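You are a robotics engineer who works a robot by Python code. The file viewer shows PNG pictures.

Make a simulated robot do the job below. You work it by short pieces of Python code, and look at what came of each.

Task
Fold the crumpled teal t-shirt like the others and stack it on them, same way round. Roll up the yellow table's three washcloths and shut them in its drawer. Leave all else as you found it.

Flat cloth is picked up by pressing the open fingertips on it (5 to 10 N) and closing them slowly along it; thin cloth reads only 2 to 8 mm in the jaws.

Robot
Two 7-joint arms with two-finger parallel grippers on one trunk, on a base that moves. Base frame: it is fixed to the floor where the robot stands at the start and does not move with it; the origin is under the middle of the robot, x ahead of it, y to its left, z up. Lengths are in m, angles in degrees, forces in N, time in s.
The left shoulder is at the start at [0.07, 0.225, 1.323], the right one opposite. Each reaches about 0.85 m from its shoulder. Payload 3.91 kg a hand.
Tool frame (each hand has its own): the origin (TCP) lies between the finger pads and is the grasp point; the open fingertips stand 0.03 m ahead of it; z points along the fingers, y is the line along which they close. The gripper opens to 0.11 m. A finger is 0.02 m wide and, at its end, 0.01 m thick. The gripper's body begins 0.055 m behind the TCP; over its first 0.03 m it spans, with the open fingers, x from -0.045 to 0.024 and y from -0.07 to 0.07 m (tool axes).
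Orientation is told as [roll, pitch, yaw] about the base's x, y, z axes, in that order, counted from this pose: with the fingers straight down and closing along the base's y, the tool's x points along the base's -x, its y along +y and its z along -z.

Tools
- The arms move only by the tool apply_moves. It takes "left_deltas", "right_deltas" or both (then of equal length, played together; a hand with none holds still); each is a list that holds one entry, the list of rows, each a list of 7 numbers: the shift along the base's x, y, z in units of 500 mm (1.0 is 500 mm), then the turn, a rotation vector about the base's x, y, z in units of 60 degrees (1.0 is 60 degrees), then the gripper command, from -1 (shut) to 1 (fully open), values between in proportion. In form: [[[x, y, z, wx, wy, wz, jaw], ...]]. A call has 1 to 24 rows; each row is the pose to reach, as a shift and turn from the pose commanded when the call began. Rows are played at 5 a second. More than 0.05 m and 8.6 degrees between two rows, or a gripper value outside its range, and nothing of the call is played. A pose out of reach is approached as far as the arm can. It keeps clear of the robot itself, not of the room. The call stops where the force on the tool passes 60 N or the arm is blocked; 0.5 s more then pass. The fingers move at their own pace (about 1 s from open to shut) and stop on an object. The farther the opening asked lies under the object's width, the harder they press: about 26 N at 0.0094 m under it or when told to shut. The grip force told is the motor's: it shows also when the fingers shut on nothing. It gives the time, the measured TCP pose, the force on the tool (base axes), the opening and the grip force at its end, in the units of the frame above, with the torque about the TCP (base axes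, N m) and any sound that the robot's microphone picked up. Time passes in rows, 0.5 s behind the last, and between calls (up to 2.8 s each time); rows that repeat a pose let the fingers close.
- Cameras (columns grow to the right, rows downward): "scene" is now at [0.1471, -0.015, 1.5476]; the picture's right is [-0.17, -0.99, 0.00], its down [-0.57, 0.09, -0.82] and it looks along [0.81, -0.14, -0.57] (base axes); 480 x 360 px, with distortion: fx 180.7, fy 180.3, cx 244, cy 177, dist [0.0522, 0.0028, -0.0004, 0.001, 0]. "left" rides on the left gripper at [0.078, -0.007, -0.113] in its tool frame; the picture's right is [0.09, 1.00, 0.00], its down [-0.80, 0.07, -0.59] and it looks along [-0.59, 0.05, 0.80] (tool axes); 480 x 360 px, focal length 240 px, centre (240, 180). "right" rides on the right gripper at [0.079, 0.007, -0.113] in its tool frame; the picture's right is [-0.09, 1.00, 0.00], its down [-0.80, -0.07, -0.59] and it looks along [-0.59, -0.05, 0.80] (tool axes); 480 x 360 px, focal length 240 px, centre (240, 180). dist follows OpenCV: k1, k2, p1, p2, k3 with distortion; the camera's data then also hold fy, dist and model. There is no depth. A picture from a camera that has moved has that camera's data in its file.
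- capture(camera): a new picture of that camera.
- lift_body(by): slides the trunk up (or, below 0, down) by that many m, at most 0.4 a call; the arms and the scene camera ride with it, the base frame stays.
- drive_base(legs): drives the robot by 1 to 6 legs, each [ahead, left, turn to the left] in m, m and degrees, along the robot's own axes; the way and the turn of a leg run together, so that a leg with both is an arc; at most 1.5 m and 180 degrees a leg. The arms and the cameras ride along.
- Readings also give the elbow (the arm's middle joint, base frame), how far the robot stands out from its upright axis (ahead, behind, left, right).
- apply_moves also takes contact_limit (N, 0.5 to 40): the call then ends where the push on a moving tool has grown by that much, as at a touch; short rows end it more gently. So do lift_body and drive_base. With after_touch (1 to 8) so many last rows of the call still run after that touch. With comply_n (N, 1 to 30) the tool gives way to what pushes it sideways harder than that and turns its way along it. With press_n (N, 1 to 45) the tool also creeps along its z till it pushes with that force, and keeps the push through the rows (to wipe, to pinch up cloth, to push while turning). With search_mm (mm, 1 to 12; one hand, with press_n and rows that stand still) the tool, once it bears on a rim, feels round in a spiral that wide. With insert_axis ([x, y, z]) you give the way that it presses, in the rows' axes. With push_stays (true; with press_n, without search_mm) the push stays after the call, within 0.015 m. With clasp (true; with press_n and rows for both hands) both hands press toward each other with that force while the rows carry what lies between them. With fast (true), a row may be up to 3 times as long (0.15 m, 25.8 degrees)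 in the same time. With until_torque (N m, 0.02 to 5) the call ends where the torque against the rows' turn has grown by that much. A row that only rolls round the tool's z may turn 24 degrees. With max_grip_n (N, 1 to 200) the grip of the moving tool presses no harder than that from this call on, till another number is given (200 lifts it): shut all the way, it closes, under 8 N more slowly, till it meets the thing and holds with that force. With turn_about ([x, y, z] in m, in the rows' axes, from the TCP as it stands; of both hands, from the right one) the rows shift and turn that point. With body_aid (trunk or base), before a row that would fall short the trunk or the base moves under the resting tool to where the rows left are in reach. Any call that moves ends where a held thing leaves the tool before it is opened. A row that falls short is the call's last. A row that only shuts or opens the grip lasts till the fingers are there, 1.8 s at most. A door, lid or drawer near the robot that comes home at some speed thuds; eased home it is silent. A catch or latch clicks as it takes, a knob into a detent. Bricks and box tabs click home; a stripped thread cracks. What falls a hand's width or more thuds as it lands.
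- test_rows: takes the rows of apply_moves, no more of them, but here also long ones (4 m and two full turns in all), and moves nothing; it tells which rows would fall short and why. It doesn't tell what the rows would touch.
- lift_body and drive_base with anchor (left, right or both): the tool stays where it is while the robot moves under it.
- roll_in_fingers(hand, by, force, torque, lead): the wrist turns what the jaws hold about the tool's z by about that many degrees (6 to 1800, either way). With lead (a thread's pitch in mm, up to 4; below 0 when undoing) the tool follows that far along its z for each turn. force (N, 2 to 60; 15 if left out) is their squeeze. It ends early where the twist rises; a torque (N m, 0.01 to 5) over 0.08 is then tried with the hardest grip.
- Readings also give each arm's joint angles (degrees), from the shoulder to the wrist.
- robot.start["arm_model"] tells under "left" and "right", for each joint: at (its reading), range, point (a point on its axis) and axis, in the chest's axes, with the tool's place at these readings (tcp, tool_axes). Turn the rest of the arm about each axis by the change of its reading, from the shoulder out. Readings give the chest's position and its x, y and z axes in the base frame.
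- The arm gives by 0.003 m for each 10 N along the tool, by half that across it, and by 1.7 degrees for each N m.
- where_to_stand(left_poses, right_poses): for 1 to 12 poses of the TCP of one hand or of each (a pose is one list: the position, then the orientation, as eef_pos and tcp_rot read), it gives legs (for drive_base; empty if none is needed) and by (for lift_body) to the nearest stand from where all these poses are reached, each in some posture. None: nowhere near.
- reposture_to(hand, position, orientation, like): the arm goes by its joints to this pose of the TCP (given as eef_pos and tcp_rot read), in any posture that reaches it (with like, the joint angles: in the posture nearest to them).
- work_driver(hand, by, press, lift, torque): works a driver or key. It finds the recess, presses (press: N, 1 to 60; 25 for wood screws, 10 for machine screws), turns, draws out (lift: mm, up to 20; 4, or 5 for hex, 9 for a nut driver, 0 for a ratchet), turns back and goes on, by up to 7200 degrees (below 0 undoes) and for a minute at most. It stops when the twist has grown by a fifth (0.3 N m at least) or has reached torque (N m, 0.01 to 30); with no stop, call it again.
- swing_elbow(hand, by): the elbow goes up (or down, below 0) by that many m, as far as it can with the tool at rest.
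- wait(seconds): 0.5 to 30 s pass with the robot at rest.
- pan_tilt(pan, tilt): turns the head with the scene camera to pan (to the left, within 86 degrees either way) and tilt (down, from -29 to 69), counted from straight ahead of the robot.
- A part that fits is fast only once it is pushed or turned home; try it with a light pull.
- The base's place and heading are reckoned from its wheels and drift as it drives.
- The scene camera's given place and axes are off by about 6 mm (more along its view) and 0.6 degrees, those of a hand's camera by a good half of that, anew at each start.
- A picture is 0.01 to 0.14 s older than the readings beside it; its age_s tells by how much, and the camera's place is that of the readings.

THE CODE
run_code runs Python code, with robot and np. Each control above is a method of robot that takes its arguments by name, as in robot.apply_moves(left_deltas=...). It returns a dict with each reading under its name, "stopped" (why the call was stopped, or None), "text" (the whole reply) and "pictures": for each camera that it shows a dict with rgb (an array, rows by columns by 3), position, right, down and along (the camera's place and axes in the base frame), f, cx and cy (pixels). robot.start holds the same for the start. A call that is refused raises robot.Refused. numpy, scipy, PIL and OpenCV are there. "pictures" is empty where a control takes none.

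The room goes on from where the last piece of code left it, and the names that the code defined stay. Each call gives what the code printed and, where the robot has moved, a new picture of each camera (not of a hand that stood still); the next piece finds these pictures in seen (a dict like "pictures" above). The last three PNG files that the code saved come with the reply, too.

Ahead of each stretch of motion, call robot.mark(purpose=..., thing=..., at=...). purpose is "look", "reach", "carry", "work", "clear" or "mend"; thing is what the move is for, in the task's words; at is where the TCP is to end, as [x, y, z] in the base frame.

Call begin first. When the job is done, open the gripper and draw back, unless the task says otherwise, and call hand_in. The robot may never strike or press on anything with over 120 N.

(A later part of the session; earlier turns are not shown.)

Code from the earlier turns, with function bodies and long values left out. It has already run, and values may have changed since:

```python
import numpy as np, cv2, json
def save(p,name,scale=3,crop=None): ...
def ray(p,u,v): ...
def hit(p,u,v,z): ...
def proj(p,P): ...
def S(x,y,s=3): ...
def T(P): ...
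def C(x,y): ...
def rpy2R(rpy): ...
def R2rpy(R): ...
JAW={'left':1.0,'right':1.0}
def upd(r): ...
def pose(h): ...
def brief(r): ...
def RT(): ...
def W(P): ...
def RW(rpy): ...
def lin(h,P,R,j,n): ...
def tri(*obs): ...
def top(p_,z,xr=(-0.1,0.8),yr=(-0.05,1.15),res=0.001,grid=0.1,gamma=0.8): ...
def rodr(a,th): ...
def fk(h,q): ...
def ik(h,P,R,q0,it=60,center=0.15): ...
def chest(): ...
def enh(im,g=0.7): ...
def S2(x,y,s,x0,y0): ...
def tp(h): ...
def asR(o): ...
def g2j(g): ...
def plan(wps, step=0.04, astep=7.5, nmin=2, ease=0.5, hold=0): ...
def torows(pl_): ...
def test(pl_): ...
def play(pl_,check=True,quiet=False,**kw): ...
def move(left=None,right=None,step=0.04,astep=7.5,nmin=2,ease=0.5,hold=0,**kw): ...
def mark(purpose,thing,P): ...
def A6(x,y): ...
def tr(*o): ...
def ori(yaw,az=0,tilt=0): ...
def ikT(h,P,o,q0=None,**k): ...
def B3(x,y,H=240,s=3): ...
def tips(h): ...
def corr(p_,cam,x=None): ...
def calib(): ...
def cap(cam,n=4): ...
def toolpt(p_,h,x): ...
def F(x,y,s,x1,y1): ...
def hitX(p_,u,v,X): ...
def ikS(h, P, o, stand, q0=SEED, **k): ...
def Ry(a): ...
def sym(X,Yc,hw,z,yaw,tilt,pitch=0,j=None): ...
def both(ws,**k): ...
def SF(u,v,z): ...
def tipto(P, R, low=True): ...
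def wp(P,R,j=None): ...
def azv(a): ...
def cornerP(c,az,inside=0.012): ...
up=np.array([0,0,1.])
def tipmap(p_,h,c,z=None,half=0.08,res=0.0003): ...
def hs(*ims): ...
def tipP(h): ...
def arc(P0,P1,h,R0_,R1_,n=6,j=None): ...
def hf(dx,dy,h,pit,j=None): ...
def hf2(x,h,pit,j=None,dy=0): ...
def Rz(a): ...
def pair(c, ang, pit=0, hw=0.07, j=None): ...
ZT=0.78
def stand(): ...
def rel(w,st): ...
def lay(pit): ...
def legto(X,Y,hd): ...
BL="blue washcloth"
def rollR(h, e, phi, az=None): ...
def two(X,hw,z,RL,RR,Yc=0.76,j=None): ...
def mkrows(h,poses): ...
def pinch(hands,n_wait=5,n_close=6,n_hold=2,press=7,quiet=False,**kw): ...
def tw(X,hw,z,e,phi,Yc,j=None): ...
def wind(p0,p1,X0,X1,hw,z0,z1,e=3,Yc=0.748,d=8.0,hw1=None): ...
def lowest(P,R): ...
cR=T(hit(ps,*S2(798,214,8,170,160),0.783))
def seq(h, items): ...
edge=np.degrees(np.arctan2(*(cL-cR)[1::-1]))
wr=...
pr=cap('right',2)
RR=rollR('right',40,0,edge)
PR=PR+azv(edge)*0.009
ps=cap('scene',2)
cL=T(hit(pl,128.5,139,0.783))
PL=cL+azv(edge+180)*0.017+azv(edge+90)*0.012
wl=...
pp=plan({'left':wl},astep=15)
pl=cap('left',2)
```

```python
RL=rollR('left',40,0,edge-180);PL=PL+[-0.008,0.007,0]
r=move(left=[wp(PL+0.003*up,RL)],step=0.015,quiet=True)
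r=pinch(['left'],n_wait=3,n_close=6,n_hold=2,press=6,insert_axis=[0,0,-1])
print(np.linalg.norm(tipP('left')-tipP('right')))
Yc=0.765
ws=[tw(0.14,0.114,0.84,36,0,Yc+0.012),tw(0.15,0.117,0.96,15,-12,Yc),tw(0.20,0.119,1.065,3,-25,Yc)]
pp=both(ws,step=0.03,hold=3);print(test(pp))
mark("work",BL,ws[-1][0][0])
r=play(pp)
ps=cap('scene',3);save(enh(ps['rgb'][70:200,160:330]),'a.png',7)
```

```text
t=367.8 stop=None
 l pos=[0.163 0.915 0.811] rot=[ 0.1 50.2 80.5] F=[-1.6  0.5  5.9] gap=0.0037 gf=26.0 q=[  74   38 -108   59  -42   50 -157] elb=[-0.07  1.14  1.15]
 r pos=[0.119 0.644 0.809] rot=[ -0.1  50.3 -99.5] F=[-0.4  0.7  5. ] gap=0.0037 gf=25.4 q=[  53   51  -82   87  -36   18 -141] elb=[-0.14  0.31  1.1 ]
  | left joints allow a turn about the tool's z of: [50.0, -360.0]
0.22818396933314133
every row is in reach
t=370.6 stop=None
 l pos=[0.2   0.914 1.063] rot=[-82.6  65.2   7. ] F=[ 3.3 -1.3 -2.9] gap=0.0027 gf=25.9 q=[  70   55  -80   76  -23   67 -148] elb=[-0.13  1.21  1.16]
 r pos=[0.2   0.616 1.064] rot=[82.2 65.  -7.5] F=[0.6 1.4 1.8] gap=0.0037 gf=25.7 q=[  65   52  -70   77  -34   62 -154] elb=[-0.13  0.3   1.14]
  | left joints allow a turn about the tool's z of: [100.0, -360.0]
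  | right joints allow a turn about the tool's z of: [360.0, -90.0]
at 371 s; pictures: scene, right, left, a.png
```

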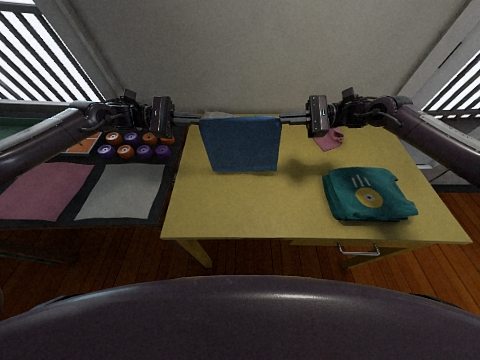

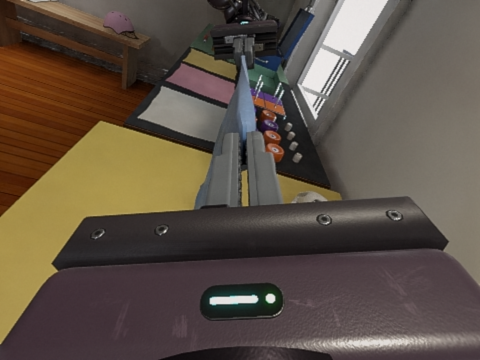

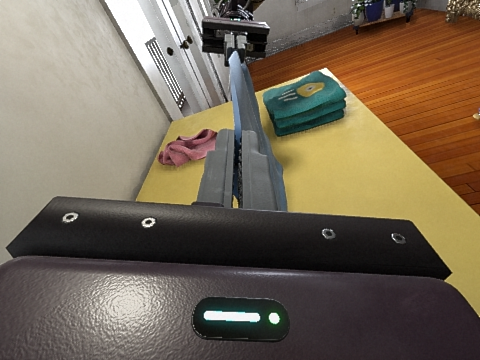

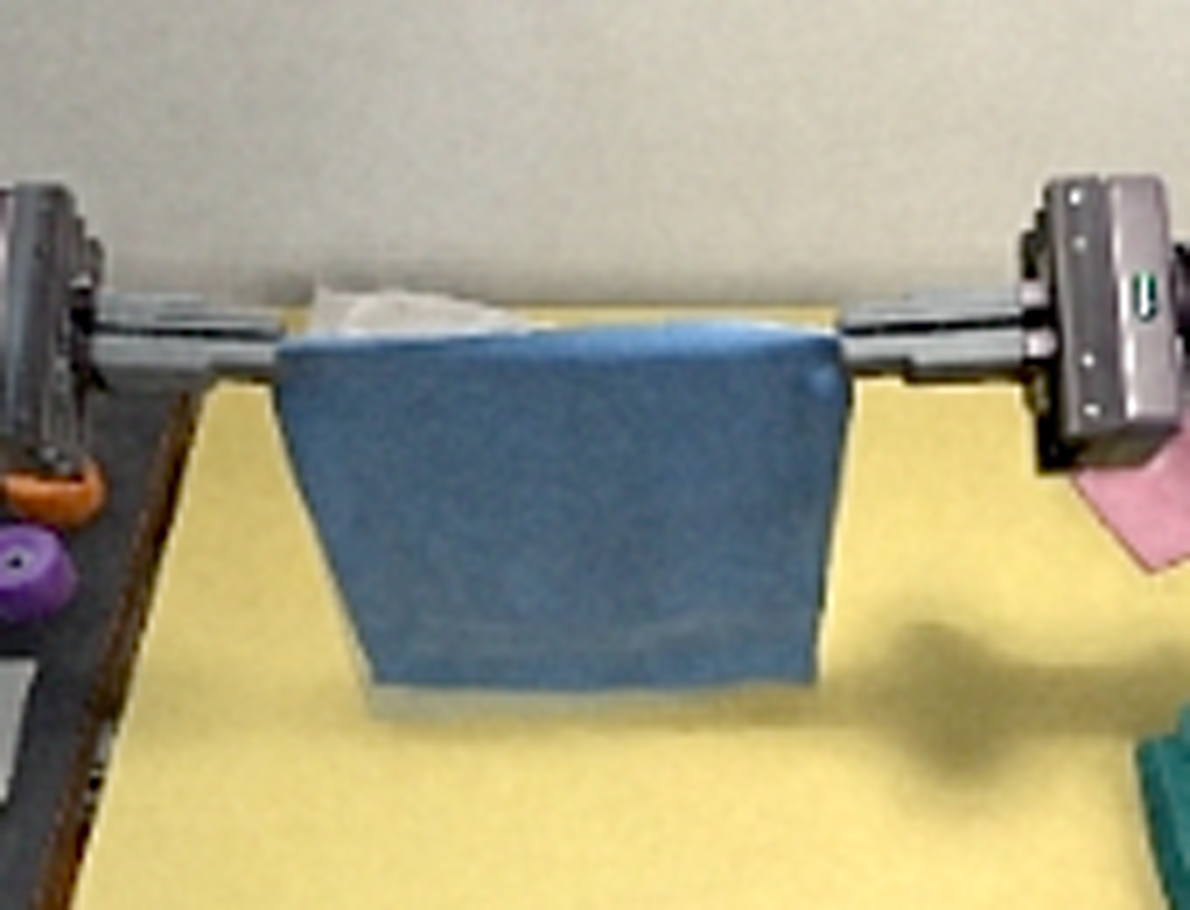

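```python
def wind(p0,p1,X0,X1,hw,z0,z1,e=3,d=14.0,hw1=None):
    n=int(np.ceil(abs(p1-p0)/d));o={'left':[],'right':[]};hw1=hw if hw1 is None else hw1
    for i in range(1,n+1):
        t=i/n;a,b=tw(X0+(X1-X0)*t,hw+(hw1-hw)*t,z0+(z1-z0)*t,e,p0+(p1-p0)*t,Yc)
        o['left'].append((a[0],a[1],JAW['left']));o['right'].append((b[0],b[1],JAW['right']))
    return o
print(test(wind(-25,340,0.20,0.18,0.121,1.065,0.99)))
r=play(wind(-25,170,0.20,0.195,0.119,1.065,1.03,hw1=0.122),fast=True)
ps=cap('scene',3);save(enh(ps['rgb'][90:200,160:330]),'a.png',7)
```

```text
every row is in reach
t=377.6 stop=None
 l pos=[0.195 0.917 1.031] rot=[  72.6  -79.6 -162.8] F=[ 1.6 -1.6 -2.9] gap=0.0027 gf=26.1 q=[ 57  45 -52  63 -69  59   9] elb=[-0.12  1.18  1.11]
 r pos=[0.196 0.614 1.032] rot=[-73.3 -79.7 163.6] F=[-0.1  2.5  2.5] gap=0.0034 gf=25.1 q=[ 54  41 -46  64 -71  53  10] elb=[-0.11  0.34  1.09]
  | left joints allow a turn about the tool's z of: [290.0, -170.0]
  | right joints allow a turn about the tool's z of: [170.0, -290.0]
at 378 s; pictures: scene, right, left, a.png
```

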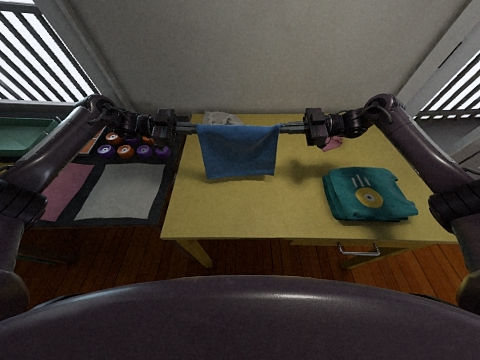

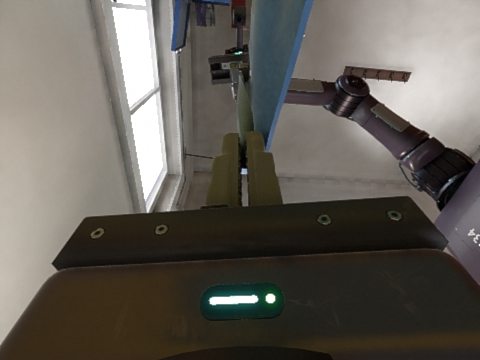

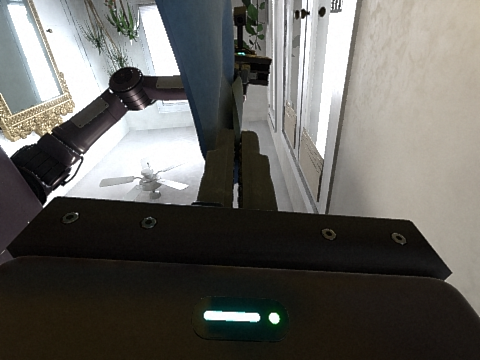

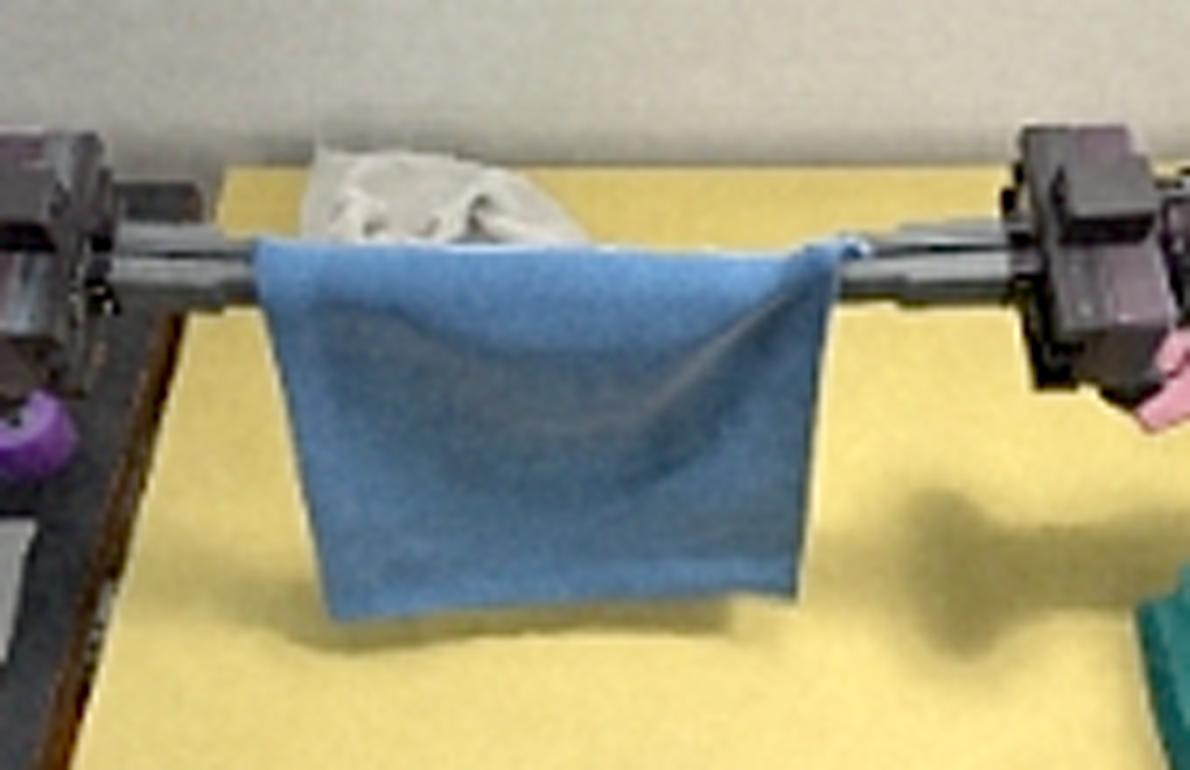

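```python
r=play(wind(170,340,0.195,0.19,0.123,1.03,1.0,hw1=0.125),fast=True)
ps=cap('scene',3);save(enh(ps['rgb'][100:200,160:330]),'a.png',7)
```

```text
t=382.1 stop=None
 l pos=[0.19  0.919 1.001] rot=[-81.9  69.8   7.3] F=[ 3.4 -5.2 -3.8] gap=0.0027 gf=25.7 q=[ 56  41 -52  56 -77  58 168] elb=[-0.11  1.16  1.1 ]
 r pos=[0.189 0.611 1.001] rot=[81.9 69.9 -7.3] F=[-1.4  9.3  2.2] gap=0.0034 gf=25.0 q=[ 52  39 -45  59 -76  52 172] elb=[-0.11  0.35  1.08]
  | left joints allow a turn about the tool's z of: [360.0, 0.0]
  | right joints allow a turn about the tool's z of: [0.0, -360.0]
at 383 s; pictures: scene, right, left, a.png
```

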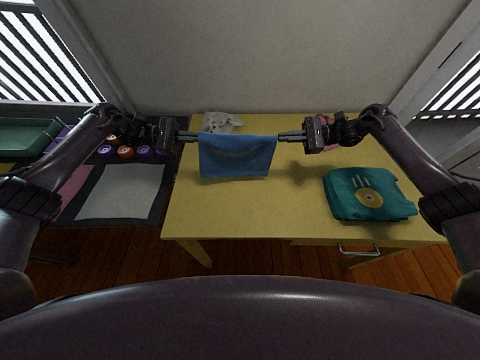

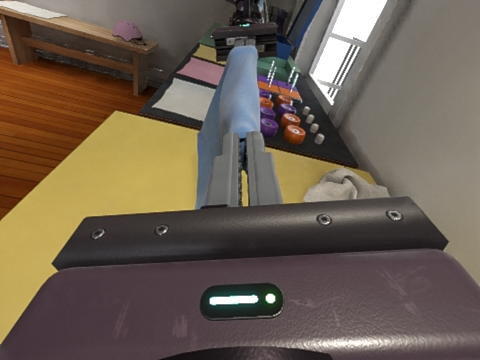

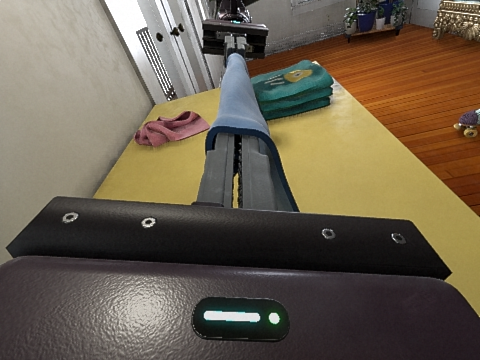

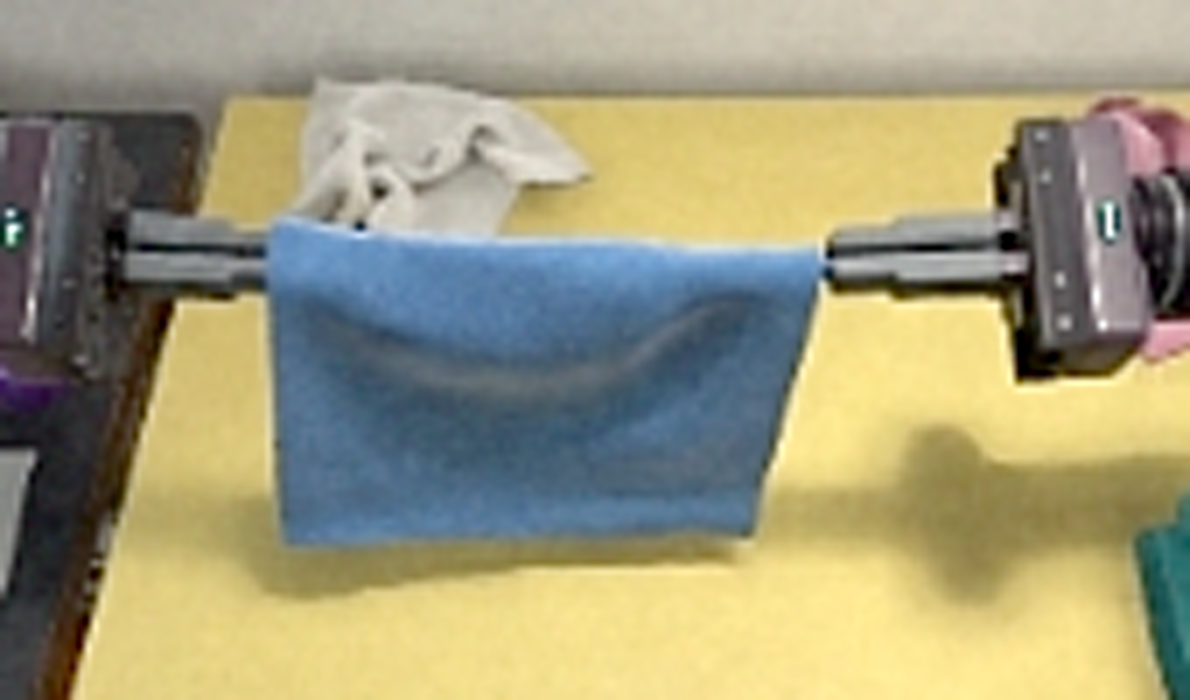

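```python
ws=[tw(0.225,0.124,0.965,5,338,Yc),tw(0.17,0.123,0.905,12,338,Yc),tw(0.10,0.121,0.845,22,342,Yc),tw(0.035,0.119,0.80,28,346,Yc)]
pp=both(ws,step=0.025);print(test(pp),[round(lowest(*w[0][:2]),3) for w in ws])
mark("work",BL,ws[-1][0][0])
r=play(pp)
ps=cap('scene',3);save(enh(ps['rgb'][150:230,160:330]),'a.png',7)
```

```text
every row is in reach [np.float64(0.125), np.float64(0.076), np.float64(0.037), np.float64(0.006)]
t=386.0 stop=None
 l pos=[0.034 0.912 0.815] rot=[-24.5  59.   62.4] F=[ 3.  -0.9  1.7] gap=0.0031 gf=26.0 q=[ 14  48 -28  87 -69  21 173] elb=[-0.24  1.19  1.02]
 r pos=[0.035 0.619 0.815] rot=[ 24.8  59.2 -61.9] F=[-0.2  4.2  4.6] gap=0.0034 gf=24.5 q=[ 12  43 -25  87 -71  16 173] elb=[-0.24  0.33  1.  ]
  | left joints allow a turn about the tool's z of: [360.0, 0.0]
  | right joints allow a turn about the tool's z of: [0.0, -360.0]
at 386 s; pictures: scene, right, left, a.png
```

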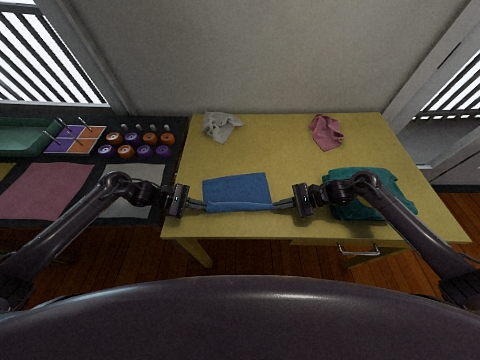

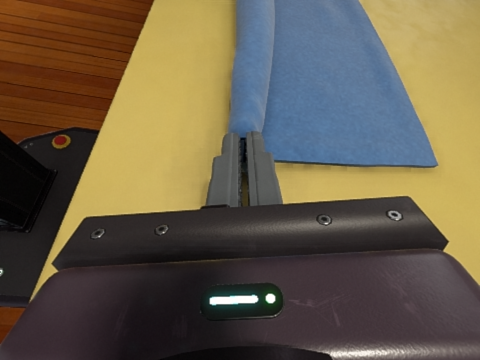

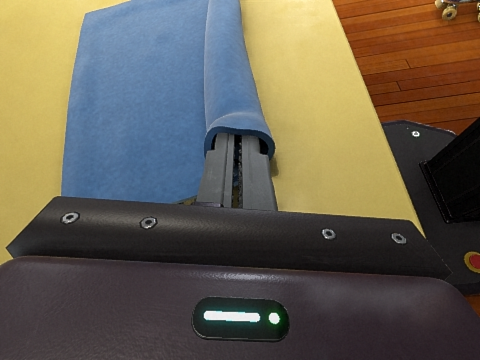

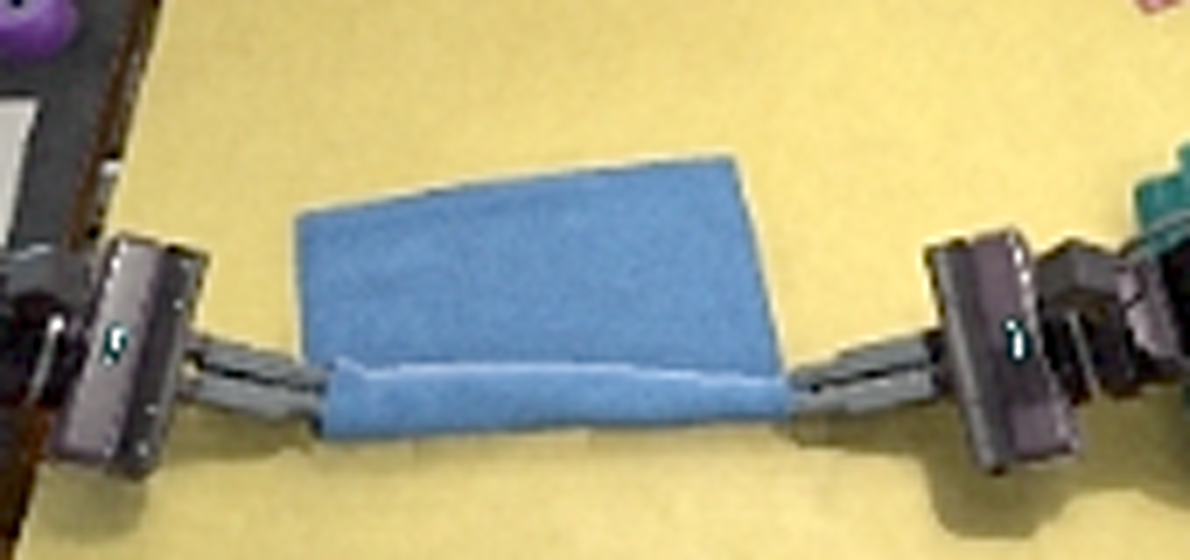

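```python
mark("clear",BL,[0.035,0.96,0.83])
a,b=tw(0.037,0.118,0.802,28,345,Yc,j=g2j(0.0075));a2,b2=tw(0.04,0.16,0.812,30,342,Yc)
r=move(left=[a],nmin=3,quiet=True)
r=move(left=[a2],step=0.012,quiet=True)
r=move(right=[(b[0],b[1],g2j(0.009))],nmin=3,quiet=True)
r=move(right=[b2],step=0.012)
ps=cap('scene',3);save(enh(ps['rgb'][150:230,160:330]),'a.png',7)
pl=cap('left',2);pr=cap('right',2)
save(np.hstack([enh(pl['rgb'][0:170,130:330]),enh(pr['rgb'][0:170,150:350])]),'b.png',4)
```

```text
t=390.7 stop=None
 l pos=[0.04  0.951 0.827] rot=[-27.9  55.5  57.6] F=[ 1.1  1.5 -1.7] gap=0.0078 gf=0.1 q=[ 15  52 -27  86 -72  24 168] elb=[-0.24  1.21  1.04]
 r pos=[0.04  0.578 0.827] rot=[ 28.1  55.5 -57.3] F=[-0.9  1.4  0.7] gap=0.0088 gf=0.0 q=[ 13  47 -24  87 -74  19 169] elb=[-0.24  0.31  1.02]
  | right joints allow a turn about the tool's z of: [0.0, -360.0]
at 391 s; pictures: scene, right, left, a.png, b.png
```

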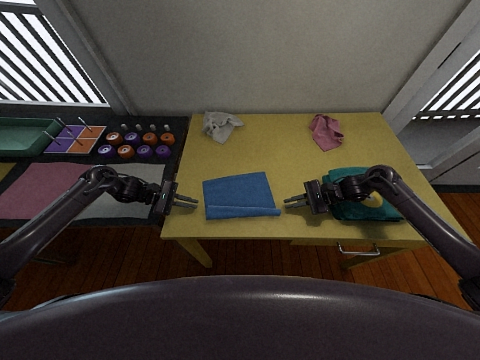

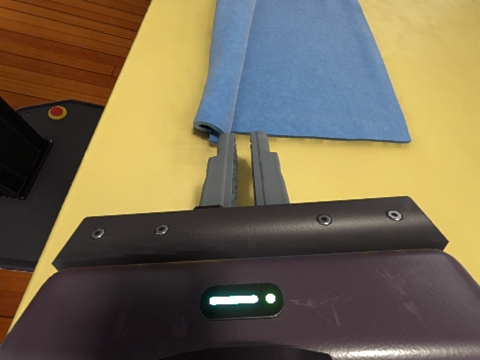

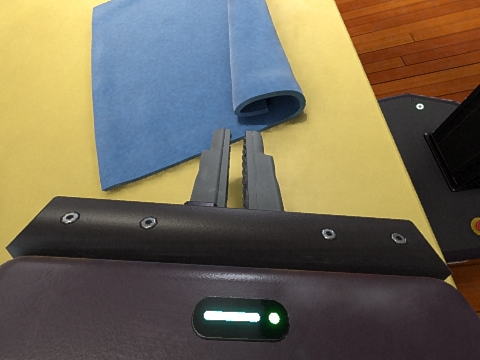

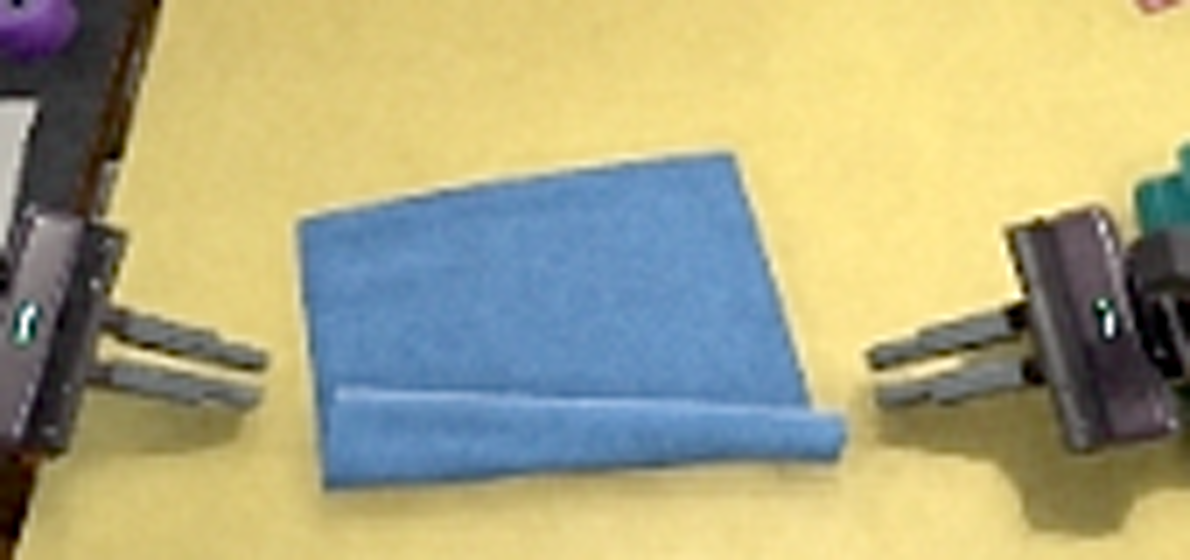

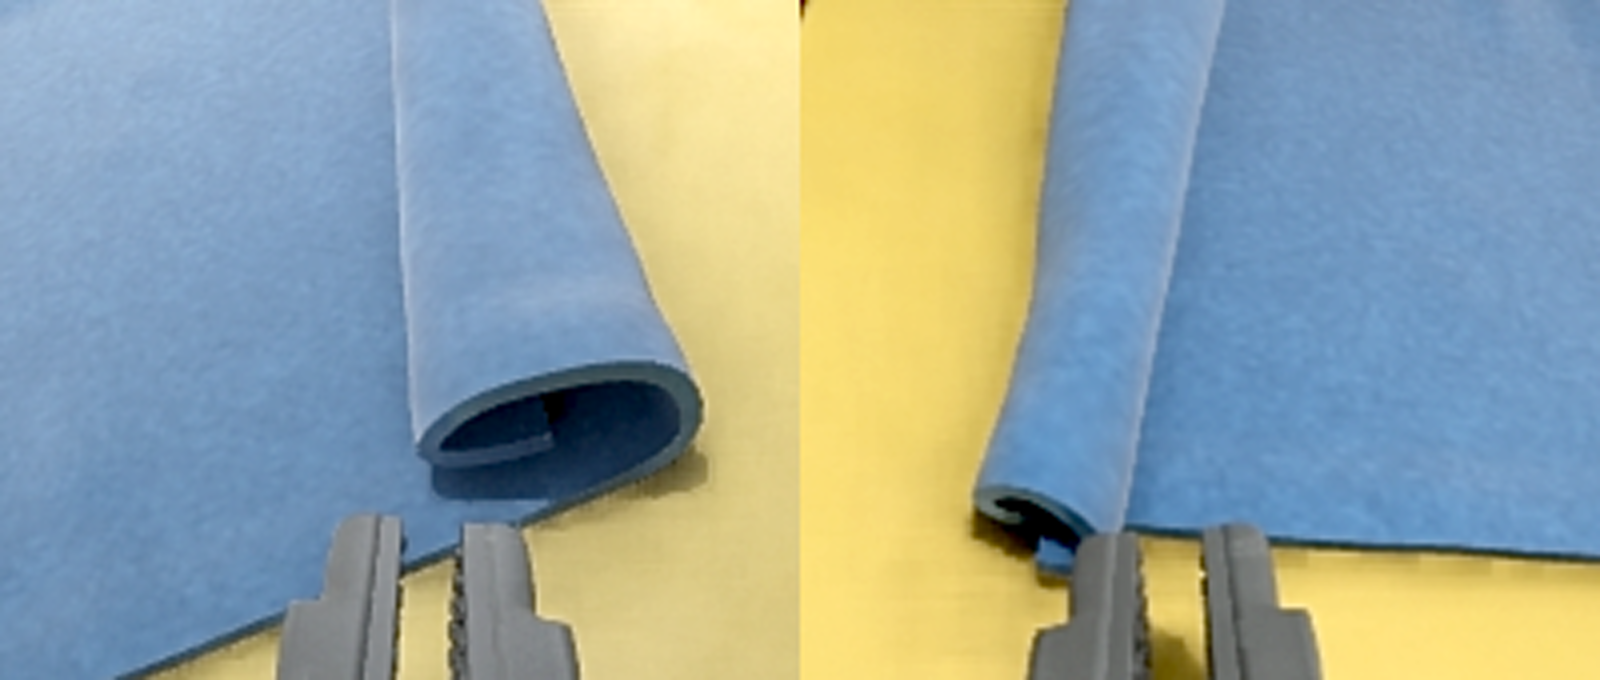

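```python
rg=((-0.05,0.27),(0.58,0.96),0.0005,0.05)
hs(top(ps,0.79,*rg)).save('a.png')
def railR(h,e=23,az=0): return rollR(h,e,0,az)
def rail(h,X,Y,q,e=23,az=0,j=None):
    # lower edge of the fingertips at X,Y and q above the table
    R=railR(h,e,az);Q=np.array([X,Y,ZT+q]);return (Q+0.01*R[:,0]-0.03*R[:,2],R,j)
YL,YR=0.845,0.685
def toRail(h,Y,X):
    s=1 if h=='left' else -1;az=-90*s
    return seq(h,[([0.04,Y+s*0.085,0.87],42,300,az*0.95,g2j(0.02)),([0.035,Y+s*0.06,0.885],46,220,az*0.8,None),([0.03,Y+s*0.04,0.885],46,140,az*0.6,None),([0.02,Y+s*0.02,0.88],40,65,az*0.35,g2j(0.05))])+[rail(h,X,Y,0.05,26,-4*s,g2j(0.05))]
pp=plan({'left':toRail('left',YL,0.005),'right':toRail('right',YR,0.012)},astep=15);print(len(pp['left']),test(pp))
for X in(0.0,0.25):
  for st in(stand(),(-0.45,0.76,1.15)):
    w=rail('left',X,YL,0.005,23,-4);print(ikS('left',w[0],w[1],st,[50,40,-90,100,20,-50,-100]))
```

```text
23 every row is in reach
[  -4   36  -77  113   69  -22 -165] e=0.000 m=7 elb=[-0.33  1.14  0.97]
[  15   38  -83  119   72  -41 -166] e=0.000 m=5 elb=[-0.32  1.15  0.91]
[  46   32  -95   83   34  -44 -114] e=0.000 m=49 elb=[-0.12  1.12  1.04]
[  55   31  -89   81   16  -45 -104] e=0.000 m=53 elb=[-0.16  1.12  1.  ]
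at 391 s; pictures: scene, a.png
```

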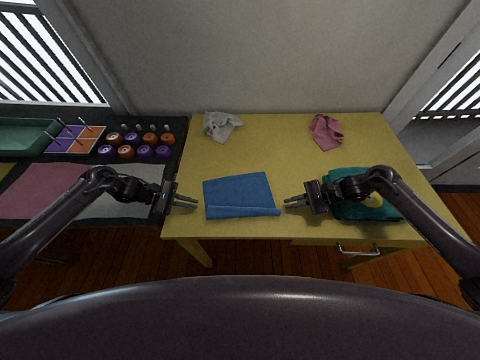

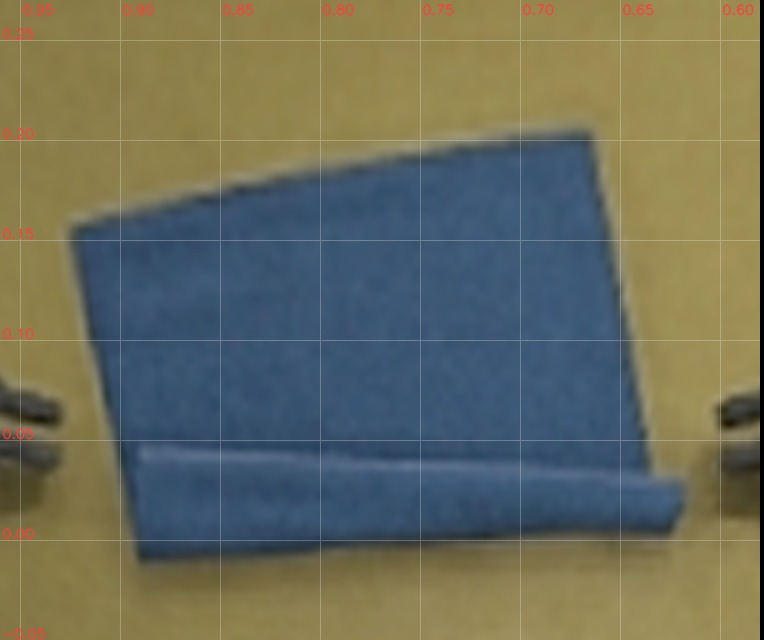

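```python
YL,YR=0.838,0.672
mark("reach",BL,[-0.02,YL,0.85])
r=upd(robot.drive_base(legs=[[-0.07,0.0,0.0]],anchor='both'));print(stand(),r['stopped'])
pp=plan({'left':toRail('left',YL,0.005),'right':toRail('right',YR,0.012)},astep=15)
r=play(pp,fast=True)
pl=cap('left',2);pr=cap('right',2)
save(np.hstack([enh(pl['rgb'][0:220,60:420]),enh(pr['rgb'][0:220,60:420])]),'b.png',2)
```

```text
(np.float64(-0.4462993207558514), np.float64(0.7525962508791411), np.float64(1.2217), np.float64(0.06256487696597013)) None
t=398.6 stop=None
 l pos=[-0.018  0.84   0.852] rot=[  0.1  63.7 176. ] F=[ 5.  -0.5  0.5] gap=0.0496 gf=0.1 q=[  35   38 -105  115   78  -51 -154] elb=[-0.24  1.15  1.02]
 r pos=[-0.011  0.67   0.852] rot=[  -0.1   63.9 -176. ] F=[ 0.1 -1.4 -0.4] gap=0.0500 gf=0.1 q=[  38   37 -107  113   77  -52 -152] elb=[-0.23  0.36  1.02]
  | left joints allow a turn about the tool's z of: [20.0, -360.0]
  | right joints allow a turn about the tool's z of: [360.0, -20.0]
at 399 s; pictures: scene, right, left, b.png
```

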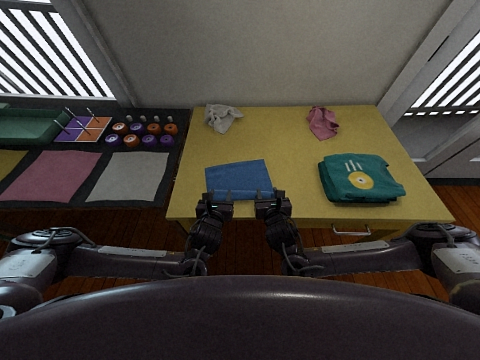

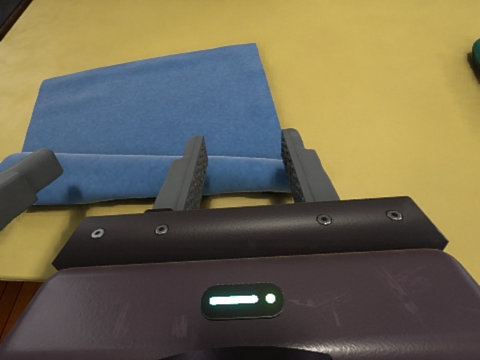

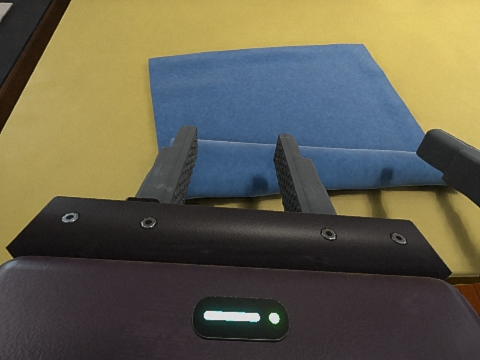

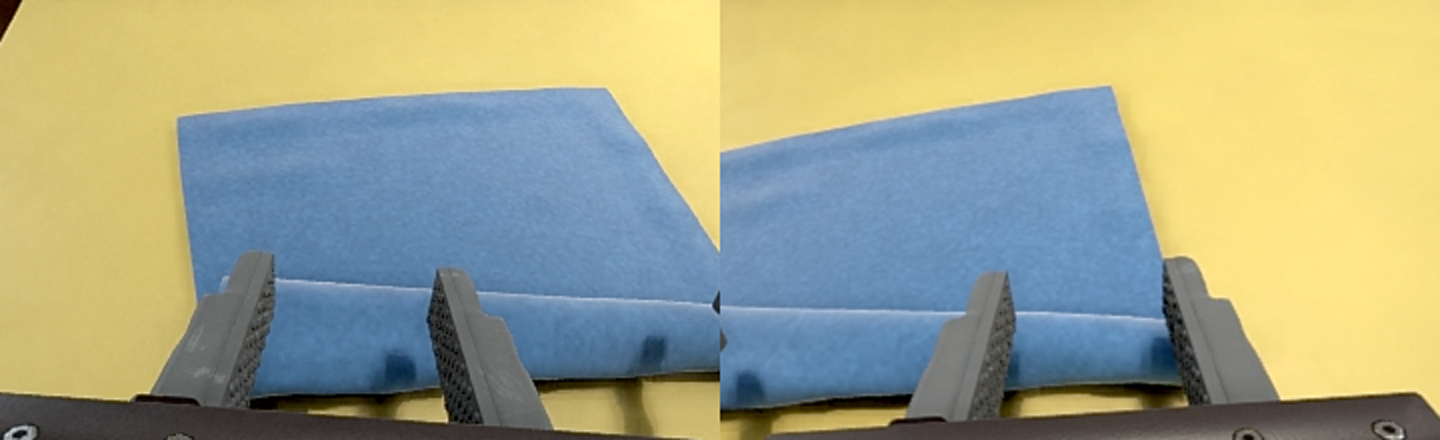

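```python
def stroke(xl,xr,ql,qr,Dl,Dr,q1=0.006,lift=0.04,back=None,step=0.012,j=None,dy=0):
    ws=[]
    for f,g in((0,1),(0.3,0.95),(0.65,0.5),(1,0)):
        ws.append((rail('left',xl+f*Dl,YL+f*dy,q1+(ql-q1)*g,23,-4,j),rail('right',xr+f*Dr,YR+f*dy,q1+(qr-q1)*g,23,4,j)))
    ws.append((rail('left',xl+Dl+0.004,YL+dy,lift,23,-4),rail('right',xr+Dr+0.004,YR+dy,lift,23,4)))
    if back is not None: ws.append((rail('left',back[0],YL+dy,lift+0.005,23,-4),rail('right',back[1],YR+dy,lift+0.005,23,4)))
    return both(ws,step=step,ease=0.2)
def look2(rg,z=0.795):
    global ps,pl,pr
    ps=cap('scene',2);pl=cap('left',2);pr=cap('right',2)
    hs(*[top(x,z,*rg) for x in(ps,pl,pr)]).save('a.png')
pp=stroke(0.006,0.012,0.014,0.012,0.08,0.088,back=(0.045,0.05));print(len(pp['left']),test(pp))
mark("work",BL,[0.06,YL,0.81])
r=play(pp)
rg=((-0.03,0.27),(0.58,0.96),0.0007,0.05);look2(rg)
```

```text
23 every row is in reach
t=403.7 stop=None
 l pos=[0.021 0.84  0.846] rot=[ -0.2  67.1 175.9] F=[ 4.9 -1.1 -0.8] gap=0.0496 gf=0.1 q=[  34   38  -99  109   68  -48 -147] elb=[-0.24  1.15  1.01]
 r pos=[0.026 0.671 0.847] rot=[   0.3   66.9 -175.7] F=[ 0.2 -0.  -0.2] gap=0.0500 gf=0.1 q=[  37   37 -102  108   69  -50 -146] elb=[-0.23  0.36  1.02]
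  | left joints allow a turn about the tool's z of: [50.0, -360.0]
  | right joints allow a turn about the tool's z of: [360.0, -60.0]
at 404 s; pictures: scene, right, left, a.png
```

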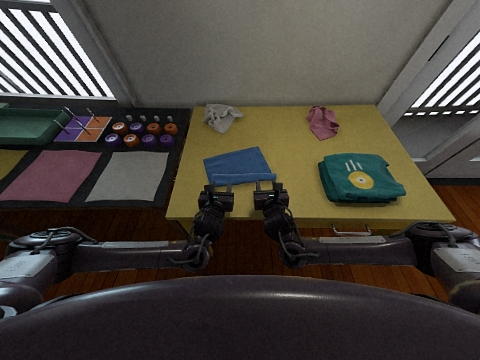

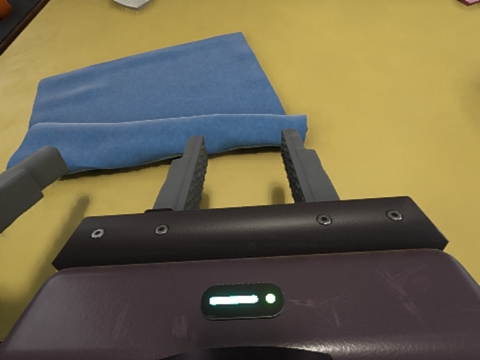

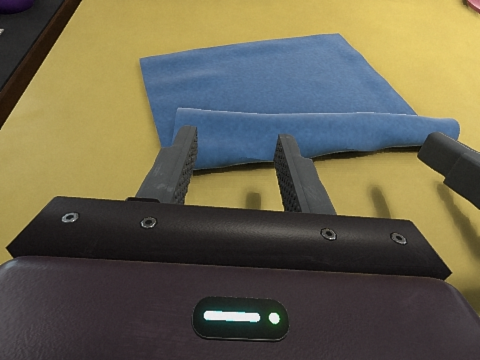

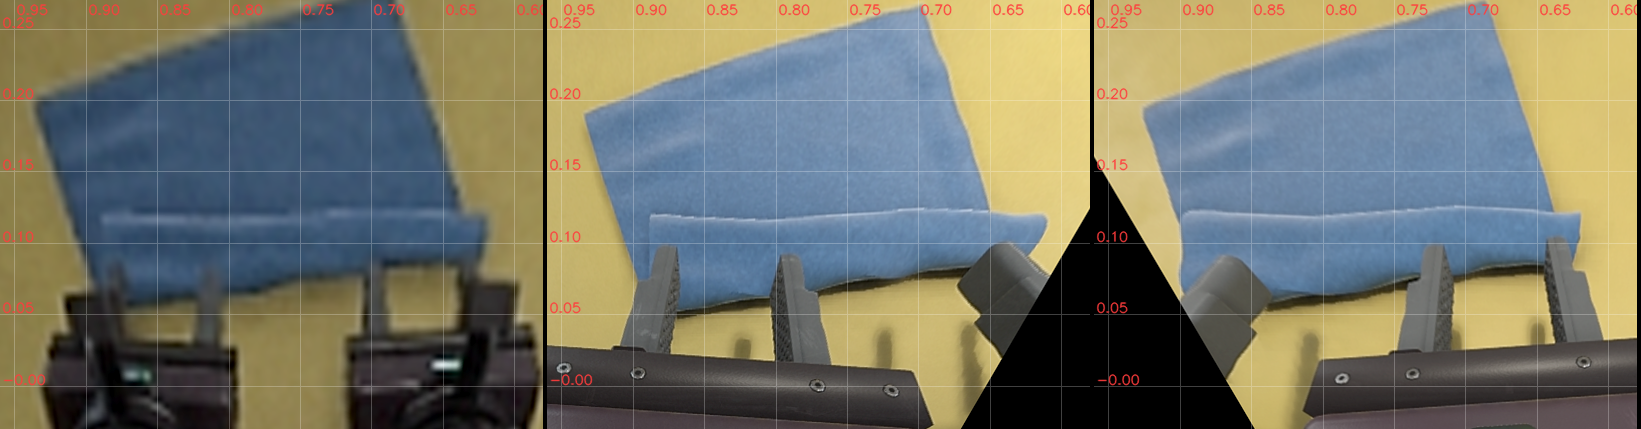

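```python
cL=T(hit(pl,139,58.5,0.784));cR=T(hit(pr,242,32.5,0.784));print(cL,cR,T(hit(pl,338,34,0.784)))
edge=np.degrees(np.arctan2(*(cL-cR)[1::-1]));print(edge)
def cornerTip(c,az,side,inside=0.008,e=40):
    # az: where the fingers point (along the edge); side: azimuth into the cloth
    P=np.r_[c[:2],ZT]+azv(az)*(inside+0.01*np.sin(np.radians(e)))+azv(side)*0.012;return P
PR=cornerTip(cR,edge,edge+90);PL=cornerTip(cL,edge+180,edge+90)
mark("mend",BL,PL)
r=upd(robot.drive_base(legs=[[0.13,0.02,0.0]]));print(stand(),r['stopped'])
wl=seq('left',[([0.18,0.89,0.85],35,0,-35,g2j(0.036)),(PL+[0,0,0.035],40,0,edge-180,None)])
wr=seq('right',[([0.21,0.69,0.85],35,0,50,g2j(0.036)),(PR+[0,0,0.035],40,0,edge,None)])
pp=plan({'left':wl,'right':wr});print(len(pp['left']),test(pp))
r=play(pp)
pl=cap('left',2);pr=cap('right',2);hs(tipmap(pl,'left',PL,0.783),tipmap(pr,'right',PR,0.783)).save('a.png')
```

```text
[0.206 0.94  0.784] [0.287 0.686 0.784] [0.285 0.689 0.784]
107.74107716312741
(np.float64(-0.3163924184713446), np.float64(0.7724014708689213), np.float64(1.2209), np.float64(-0.037435123034029516)) None
16 every row is in reach
t=409.8 stop=None
 l pos=[0.192 0.945 0.842] rot=[  0.3  50.2 108.2] F=[ 2.7 -0.8  0.4] gap=0.0357 gf=0.1 q=[  61   62  -90   94  -29   20 -132] elb=[-0.11  1.25  1.14]
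 r pos=[0.28  0.674 0.842] rot=[  0.   50.  -72.2] F=[ 0.8 -0.3  1.4] gap=0.0360 gf=0.1 q=[  80   17 -120   38  -38   66 -152] elb=[0.04 0.48 1.16]
  | left joints allow a turn about the tool's z of: [50.0, -330.0]
  | right joints allow a turn about the tool's z of: [340.0, -80.0]
at 410 s; pictures: scene, right, left, a.png
```

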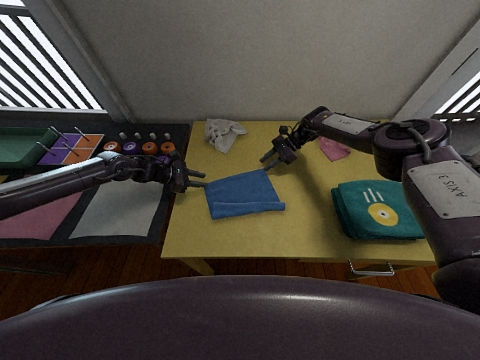

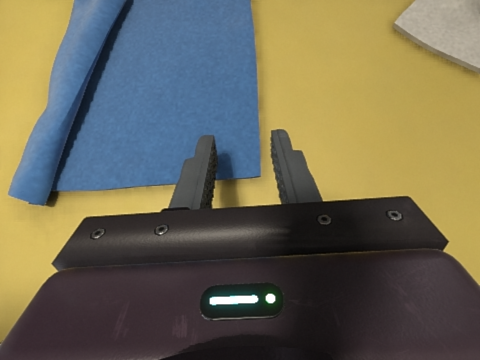

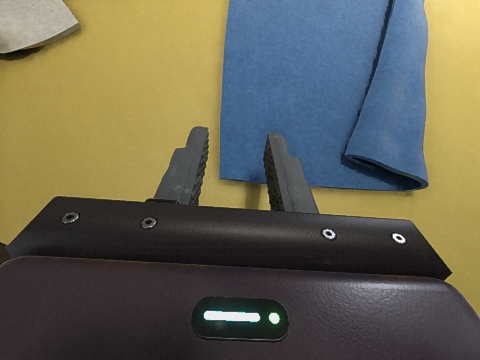

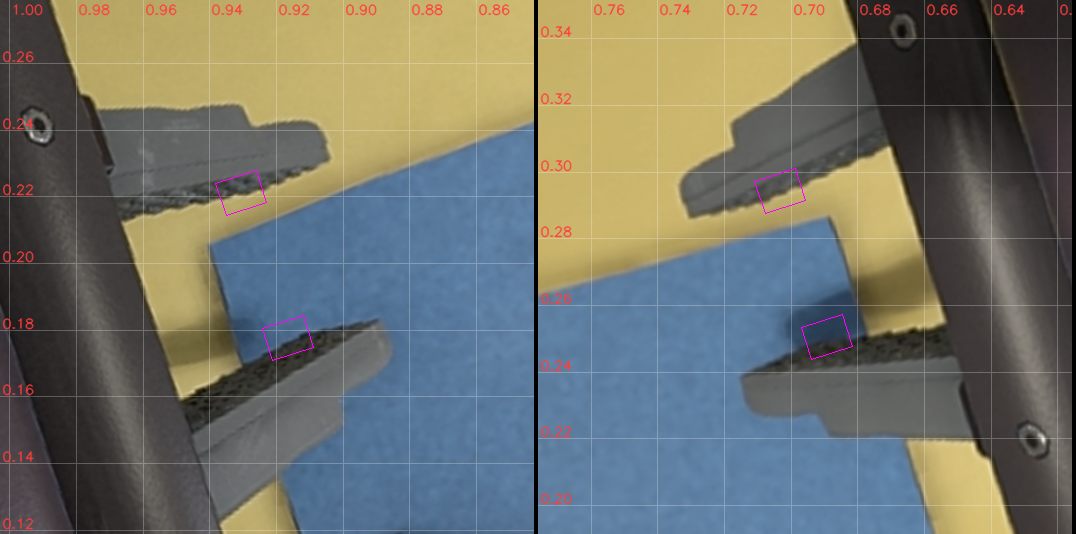

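```python
PL=PL+azv(edge)*0.002;PR=PR+azv(edge)*0.001
r=move(left=[wp(PL+0.003*up,rollR('left',40,0,edge-180))],right=[wp(PR+0.003*up,rollR('right',40,0,edge))],step=0.015,quiet=True)
r=pinch(['left','right'],n_wait=3,n_close=6,n_hold=3,press=6,insert_axis=[0,0,-1])
d0=np.linalg.norm(tipP('left')-tipP('right'));print(d0)
Yc=0.785
ws=[tw(0.225,d0/2,0.85,36,0,Yc+0.02),tw(0.22,d0/2+0.002,0.96,22,-10,Yc+0.005),tw(0.24,d0/2+0.004,1.065,12,-20,Yc)]
pp=both(ws,step=0.03,hold=2);print(test(pp))
mark("work",BL,ws[-1][0][0])
r=play(pp)
ps=cap('scene',2);a=enh(ps['rgb'][70:200,160:330]);save(a,'a.png',6)
print(test(wind(-20,335,0.24,0.24,d0/2+0.005,1.065,1.01,e=12)))
```

```text
t=415.9 stop=None
 l pos=[0.191 0.945 0.81 ] rot=[ -0.3  50.1 107.2] F=[2.5 2.3 5.6] gap=0.0037 gf=26.2 q=[  58   59  -91   89  -26   21 -134] elb=[-0.1   1.24  1.13]
 r pos=[0.277 0.674 0.81 ] rot=[ -0.2  50.  -72.2] F=[ 1.9 -0.5  6.7] gap=0.0037 gf=25.4 q=[  75   12 -124   30  -33   70 -150] elb=[0.03 0.5  1.13]
  | left joints allow a turn about the tool's z of: [60.0, -340.0]
  | right joints allow a turn about the tool's z of: [330.0, -90.0]
0.2381708464516689
every row is in reach
t=418.8 stop=None
 l pos=[0.24  0.938 1.068] rot=[-57.3  66.8  30.8] F=[ 1.6 -0.4 -3.9] gap=0.0037 gf=26.0 q=[  76   60  -82   83  -34   60 -148] elb=[-0.08  1.25  1.18]
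 r pos=[0.24  0.633 1.071] rot=[ 57.8  67.1 -30.4] F=[-1.5  4.3  1.4] gap=0.0034 gf=26.1 q=[  80   59  -88   86  -25   58 -140] elb=[-0.08  0.3   1.19]
  | left joints allow a turn about the tool's z of: [70.0, -350.0]
  | right joints allow a turn about the tool's z of: [340.0, -70.0]
every row is in reach
at 420 s; pictures: scene, right, left, a.png
```

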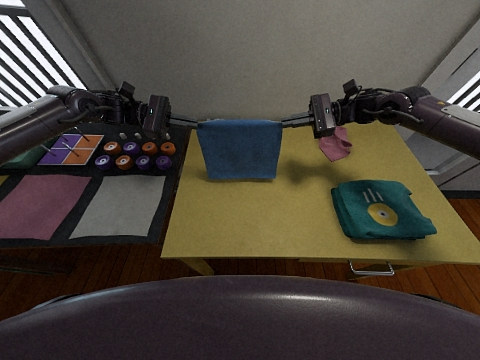

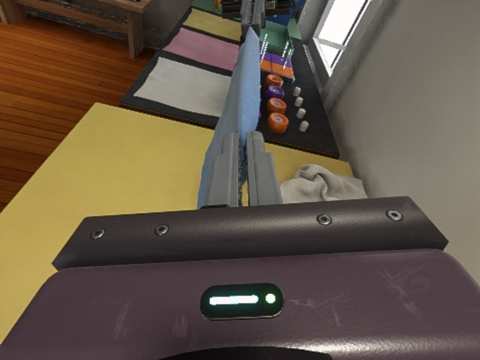

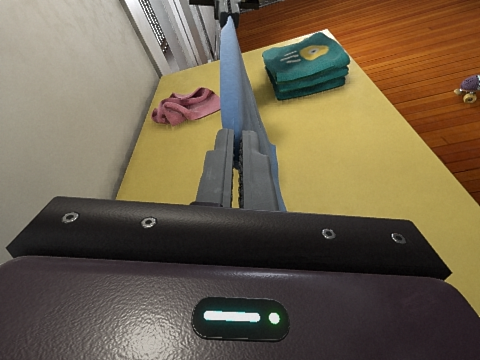

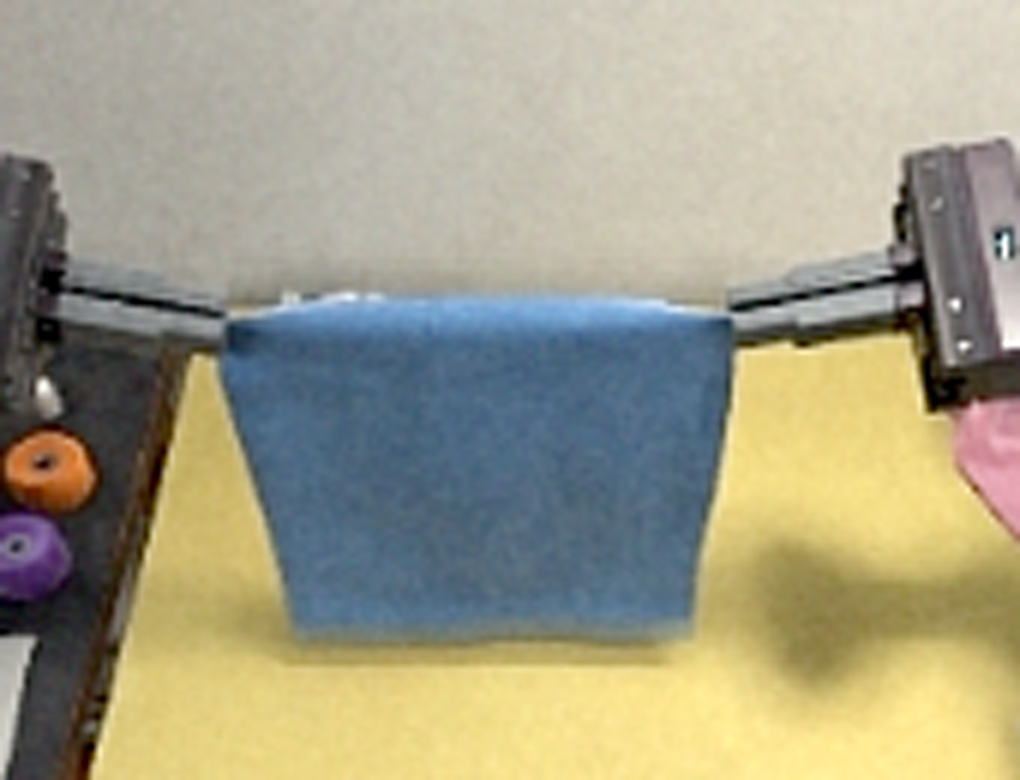

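```python
r=play(wind(-20,338,0.24,0.25,d0/2+0.005,1.065,1.02,e=12,hw1=d0/2+0.007,d=15.5),fast=True)
ps=cap('scene',2);a=enh(ps['rgb'][90:200,160:330]);save(a,'a.png',6)
```

```text
t=426.2 stop=None
 l pos=[0.251 0.94  1.026] rot=[-61.2  65.2  26.5] F=[ 1.2 -1.5 -3.3] gap=0.0034 gf=25.2 q=[ 56  43 -44  64 -80  46 173] elb=[-0.05  1.19  1.1 ]
 r pos=[0.251 0.63  1.025] rot=[ 60.7  65.  -26.6] F=[-1.4  3.4  1.3] gap=0.0031 gf=25.7 q=[ 53  38 -36  64 -82  38 174] elb=[-0.05  0.37  1.09]
  | left joints allow a turn about the tool's z of: [360.0, 0.0]
  | right joints allow a turn about the tool's z of: [0.0, -360.0]
at 427 s; pictures: scene, right, left, a.png
```

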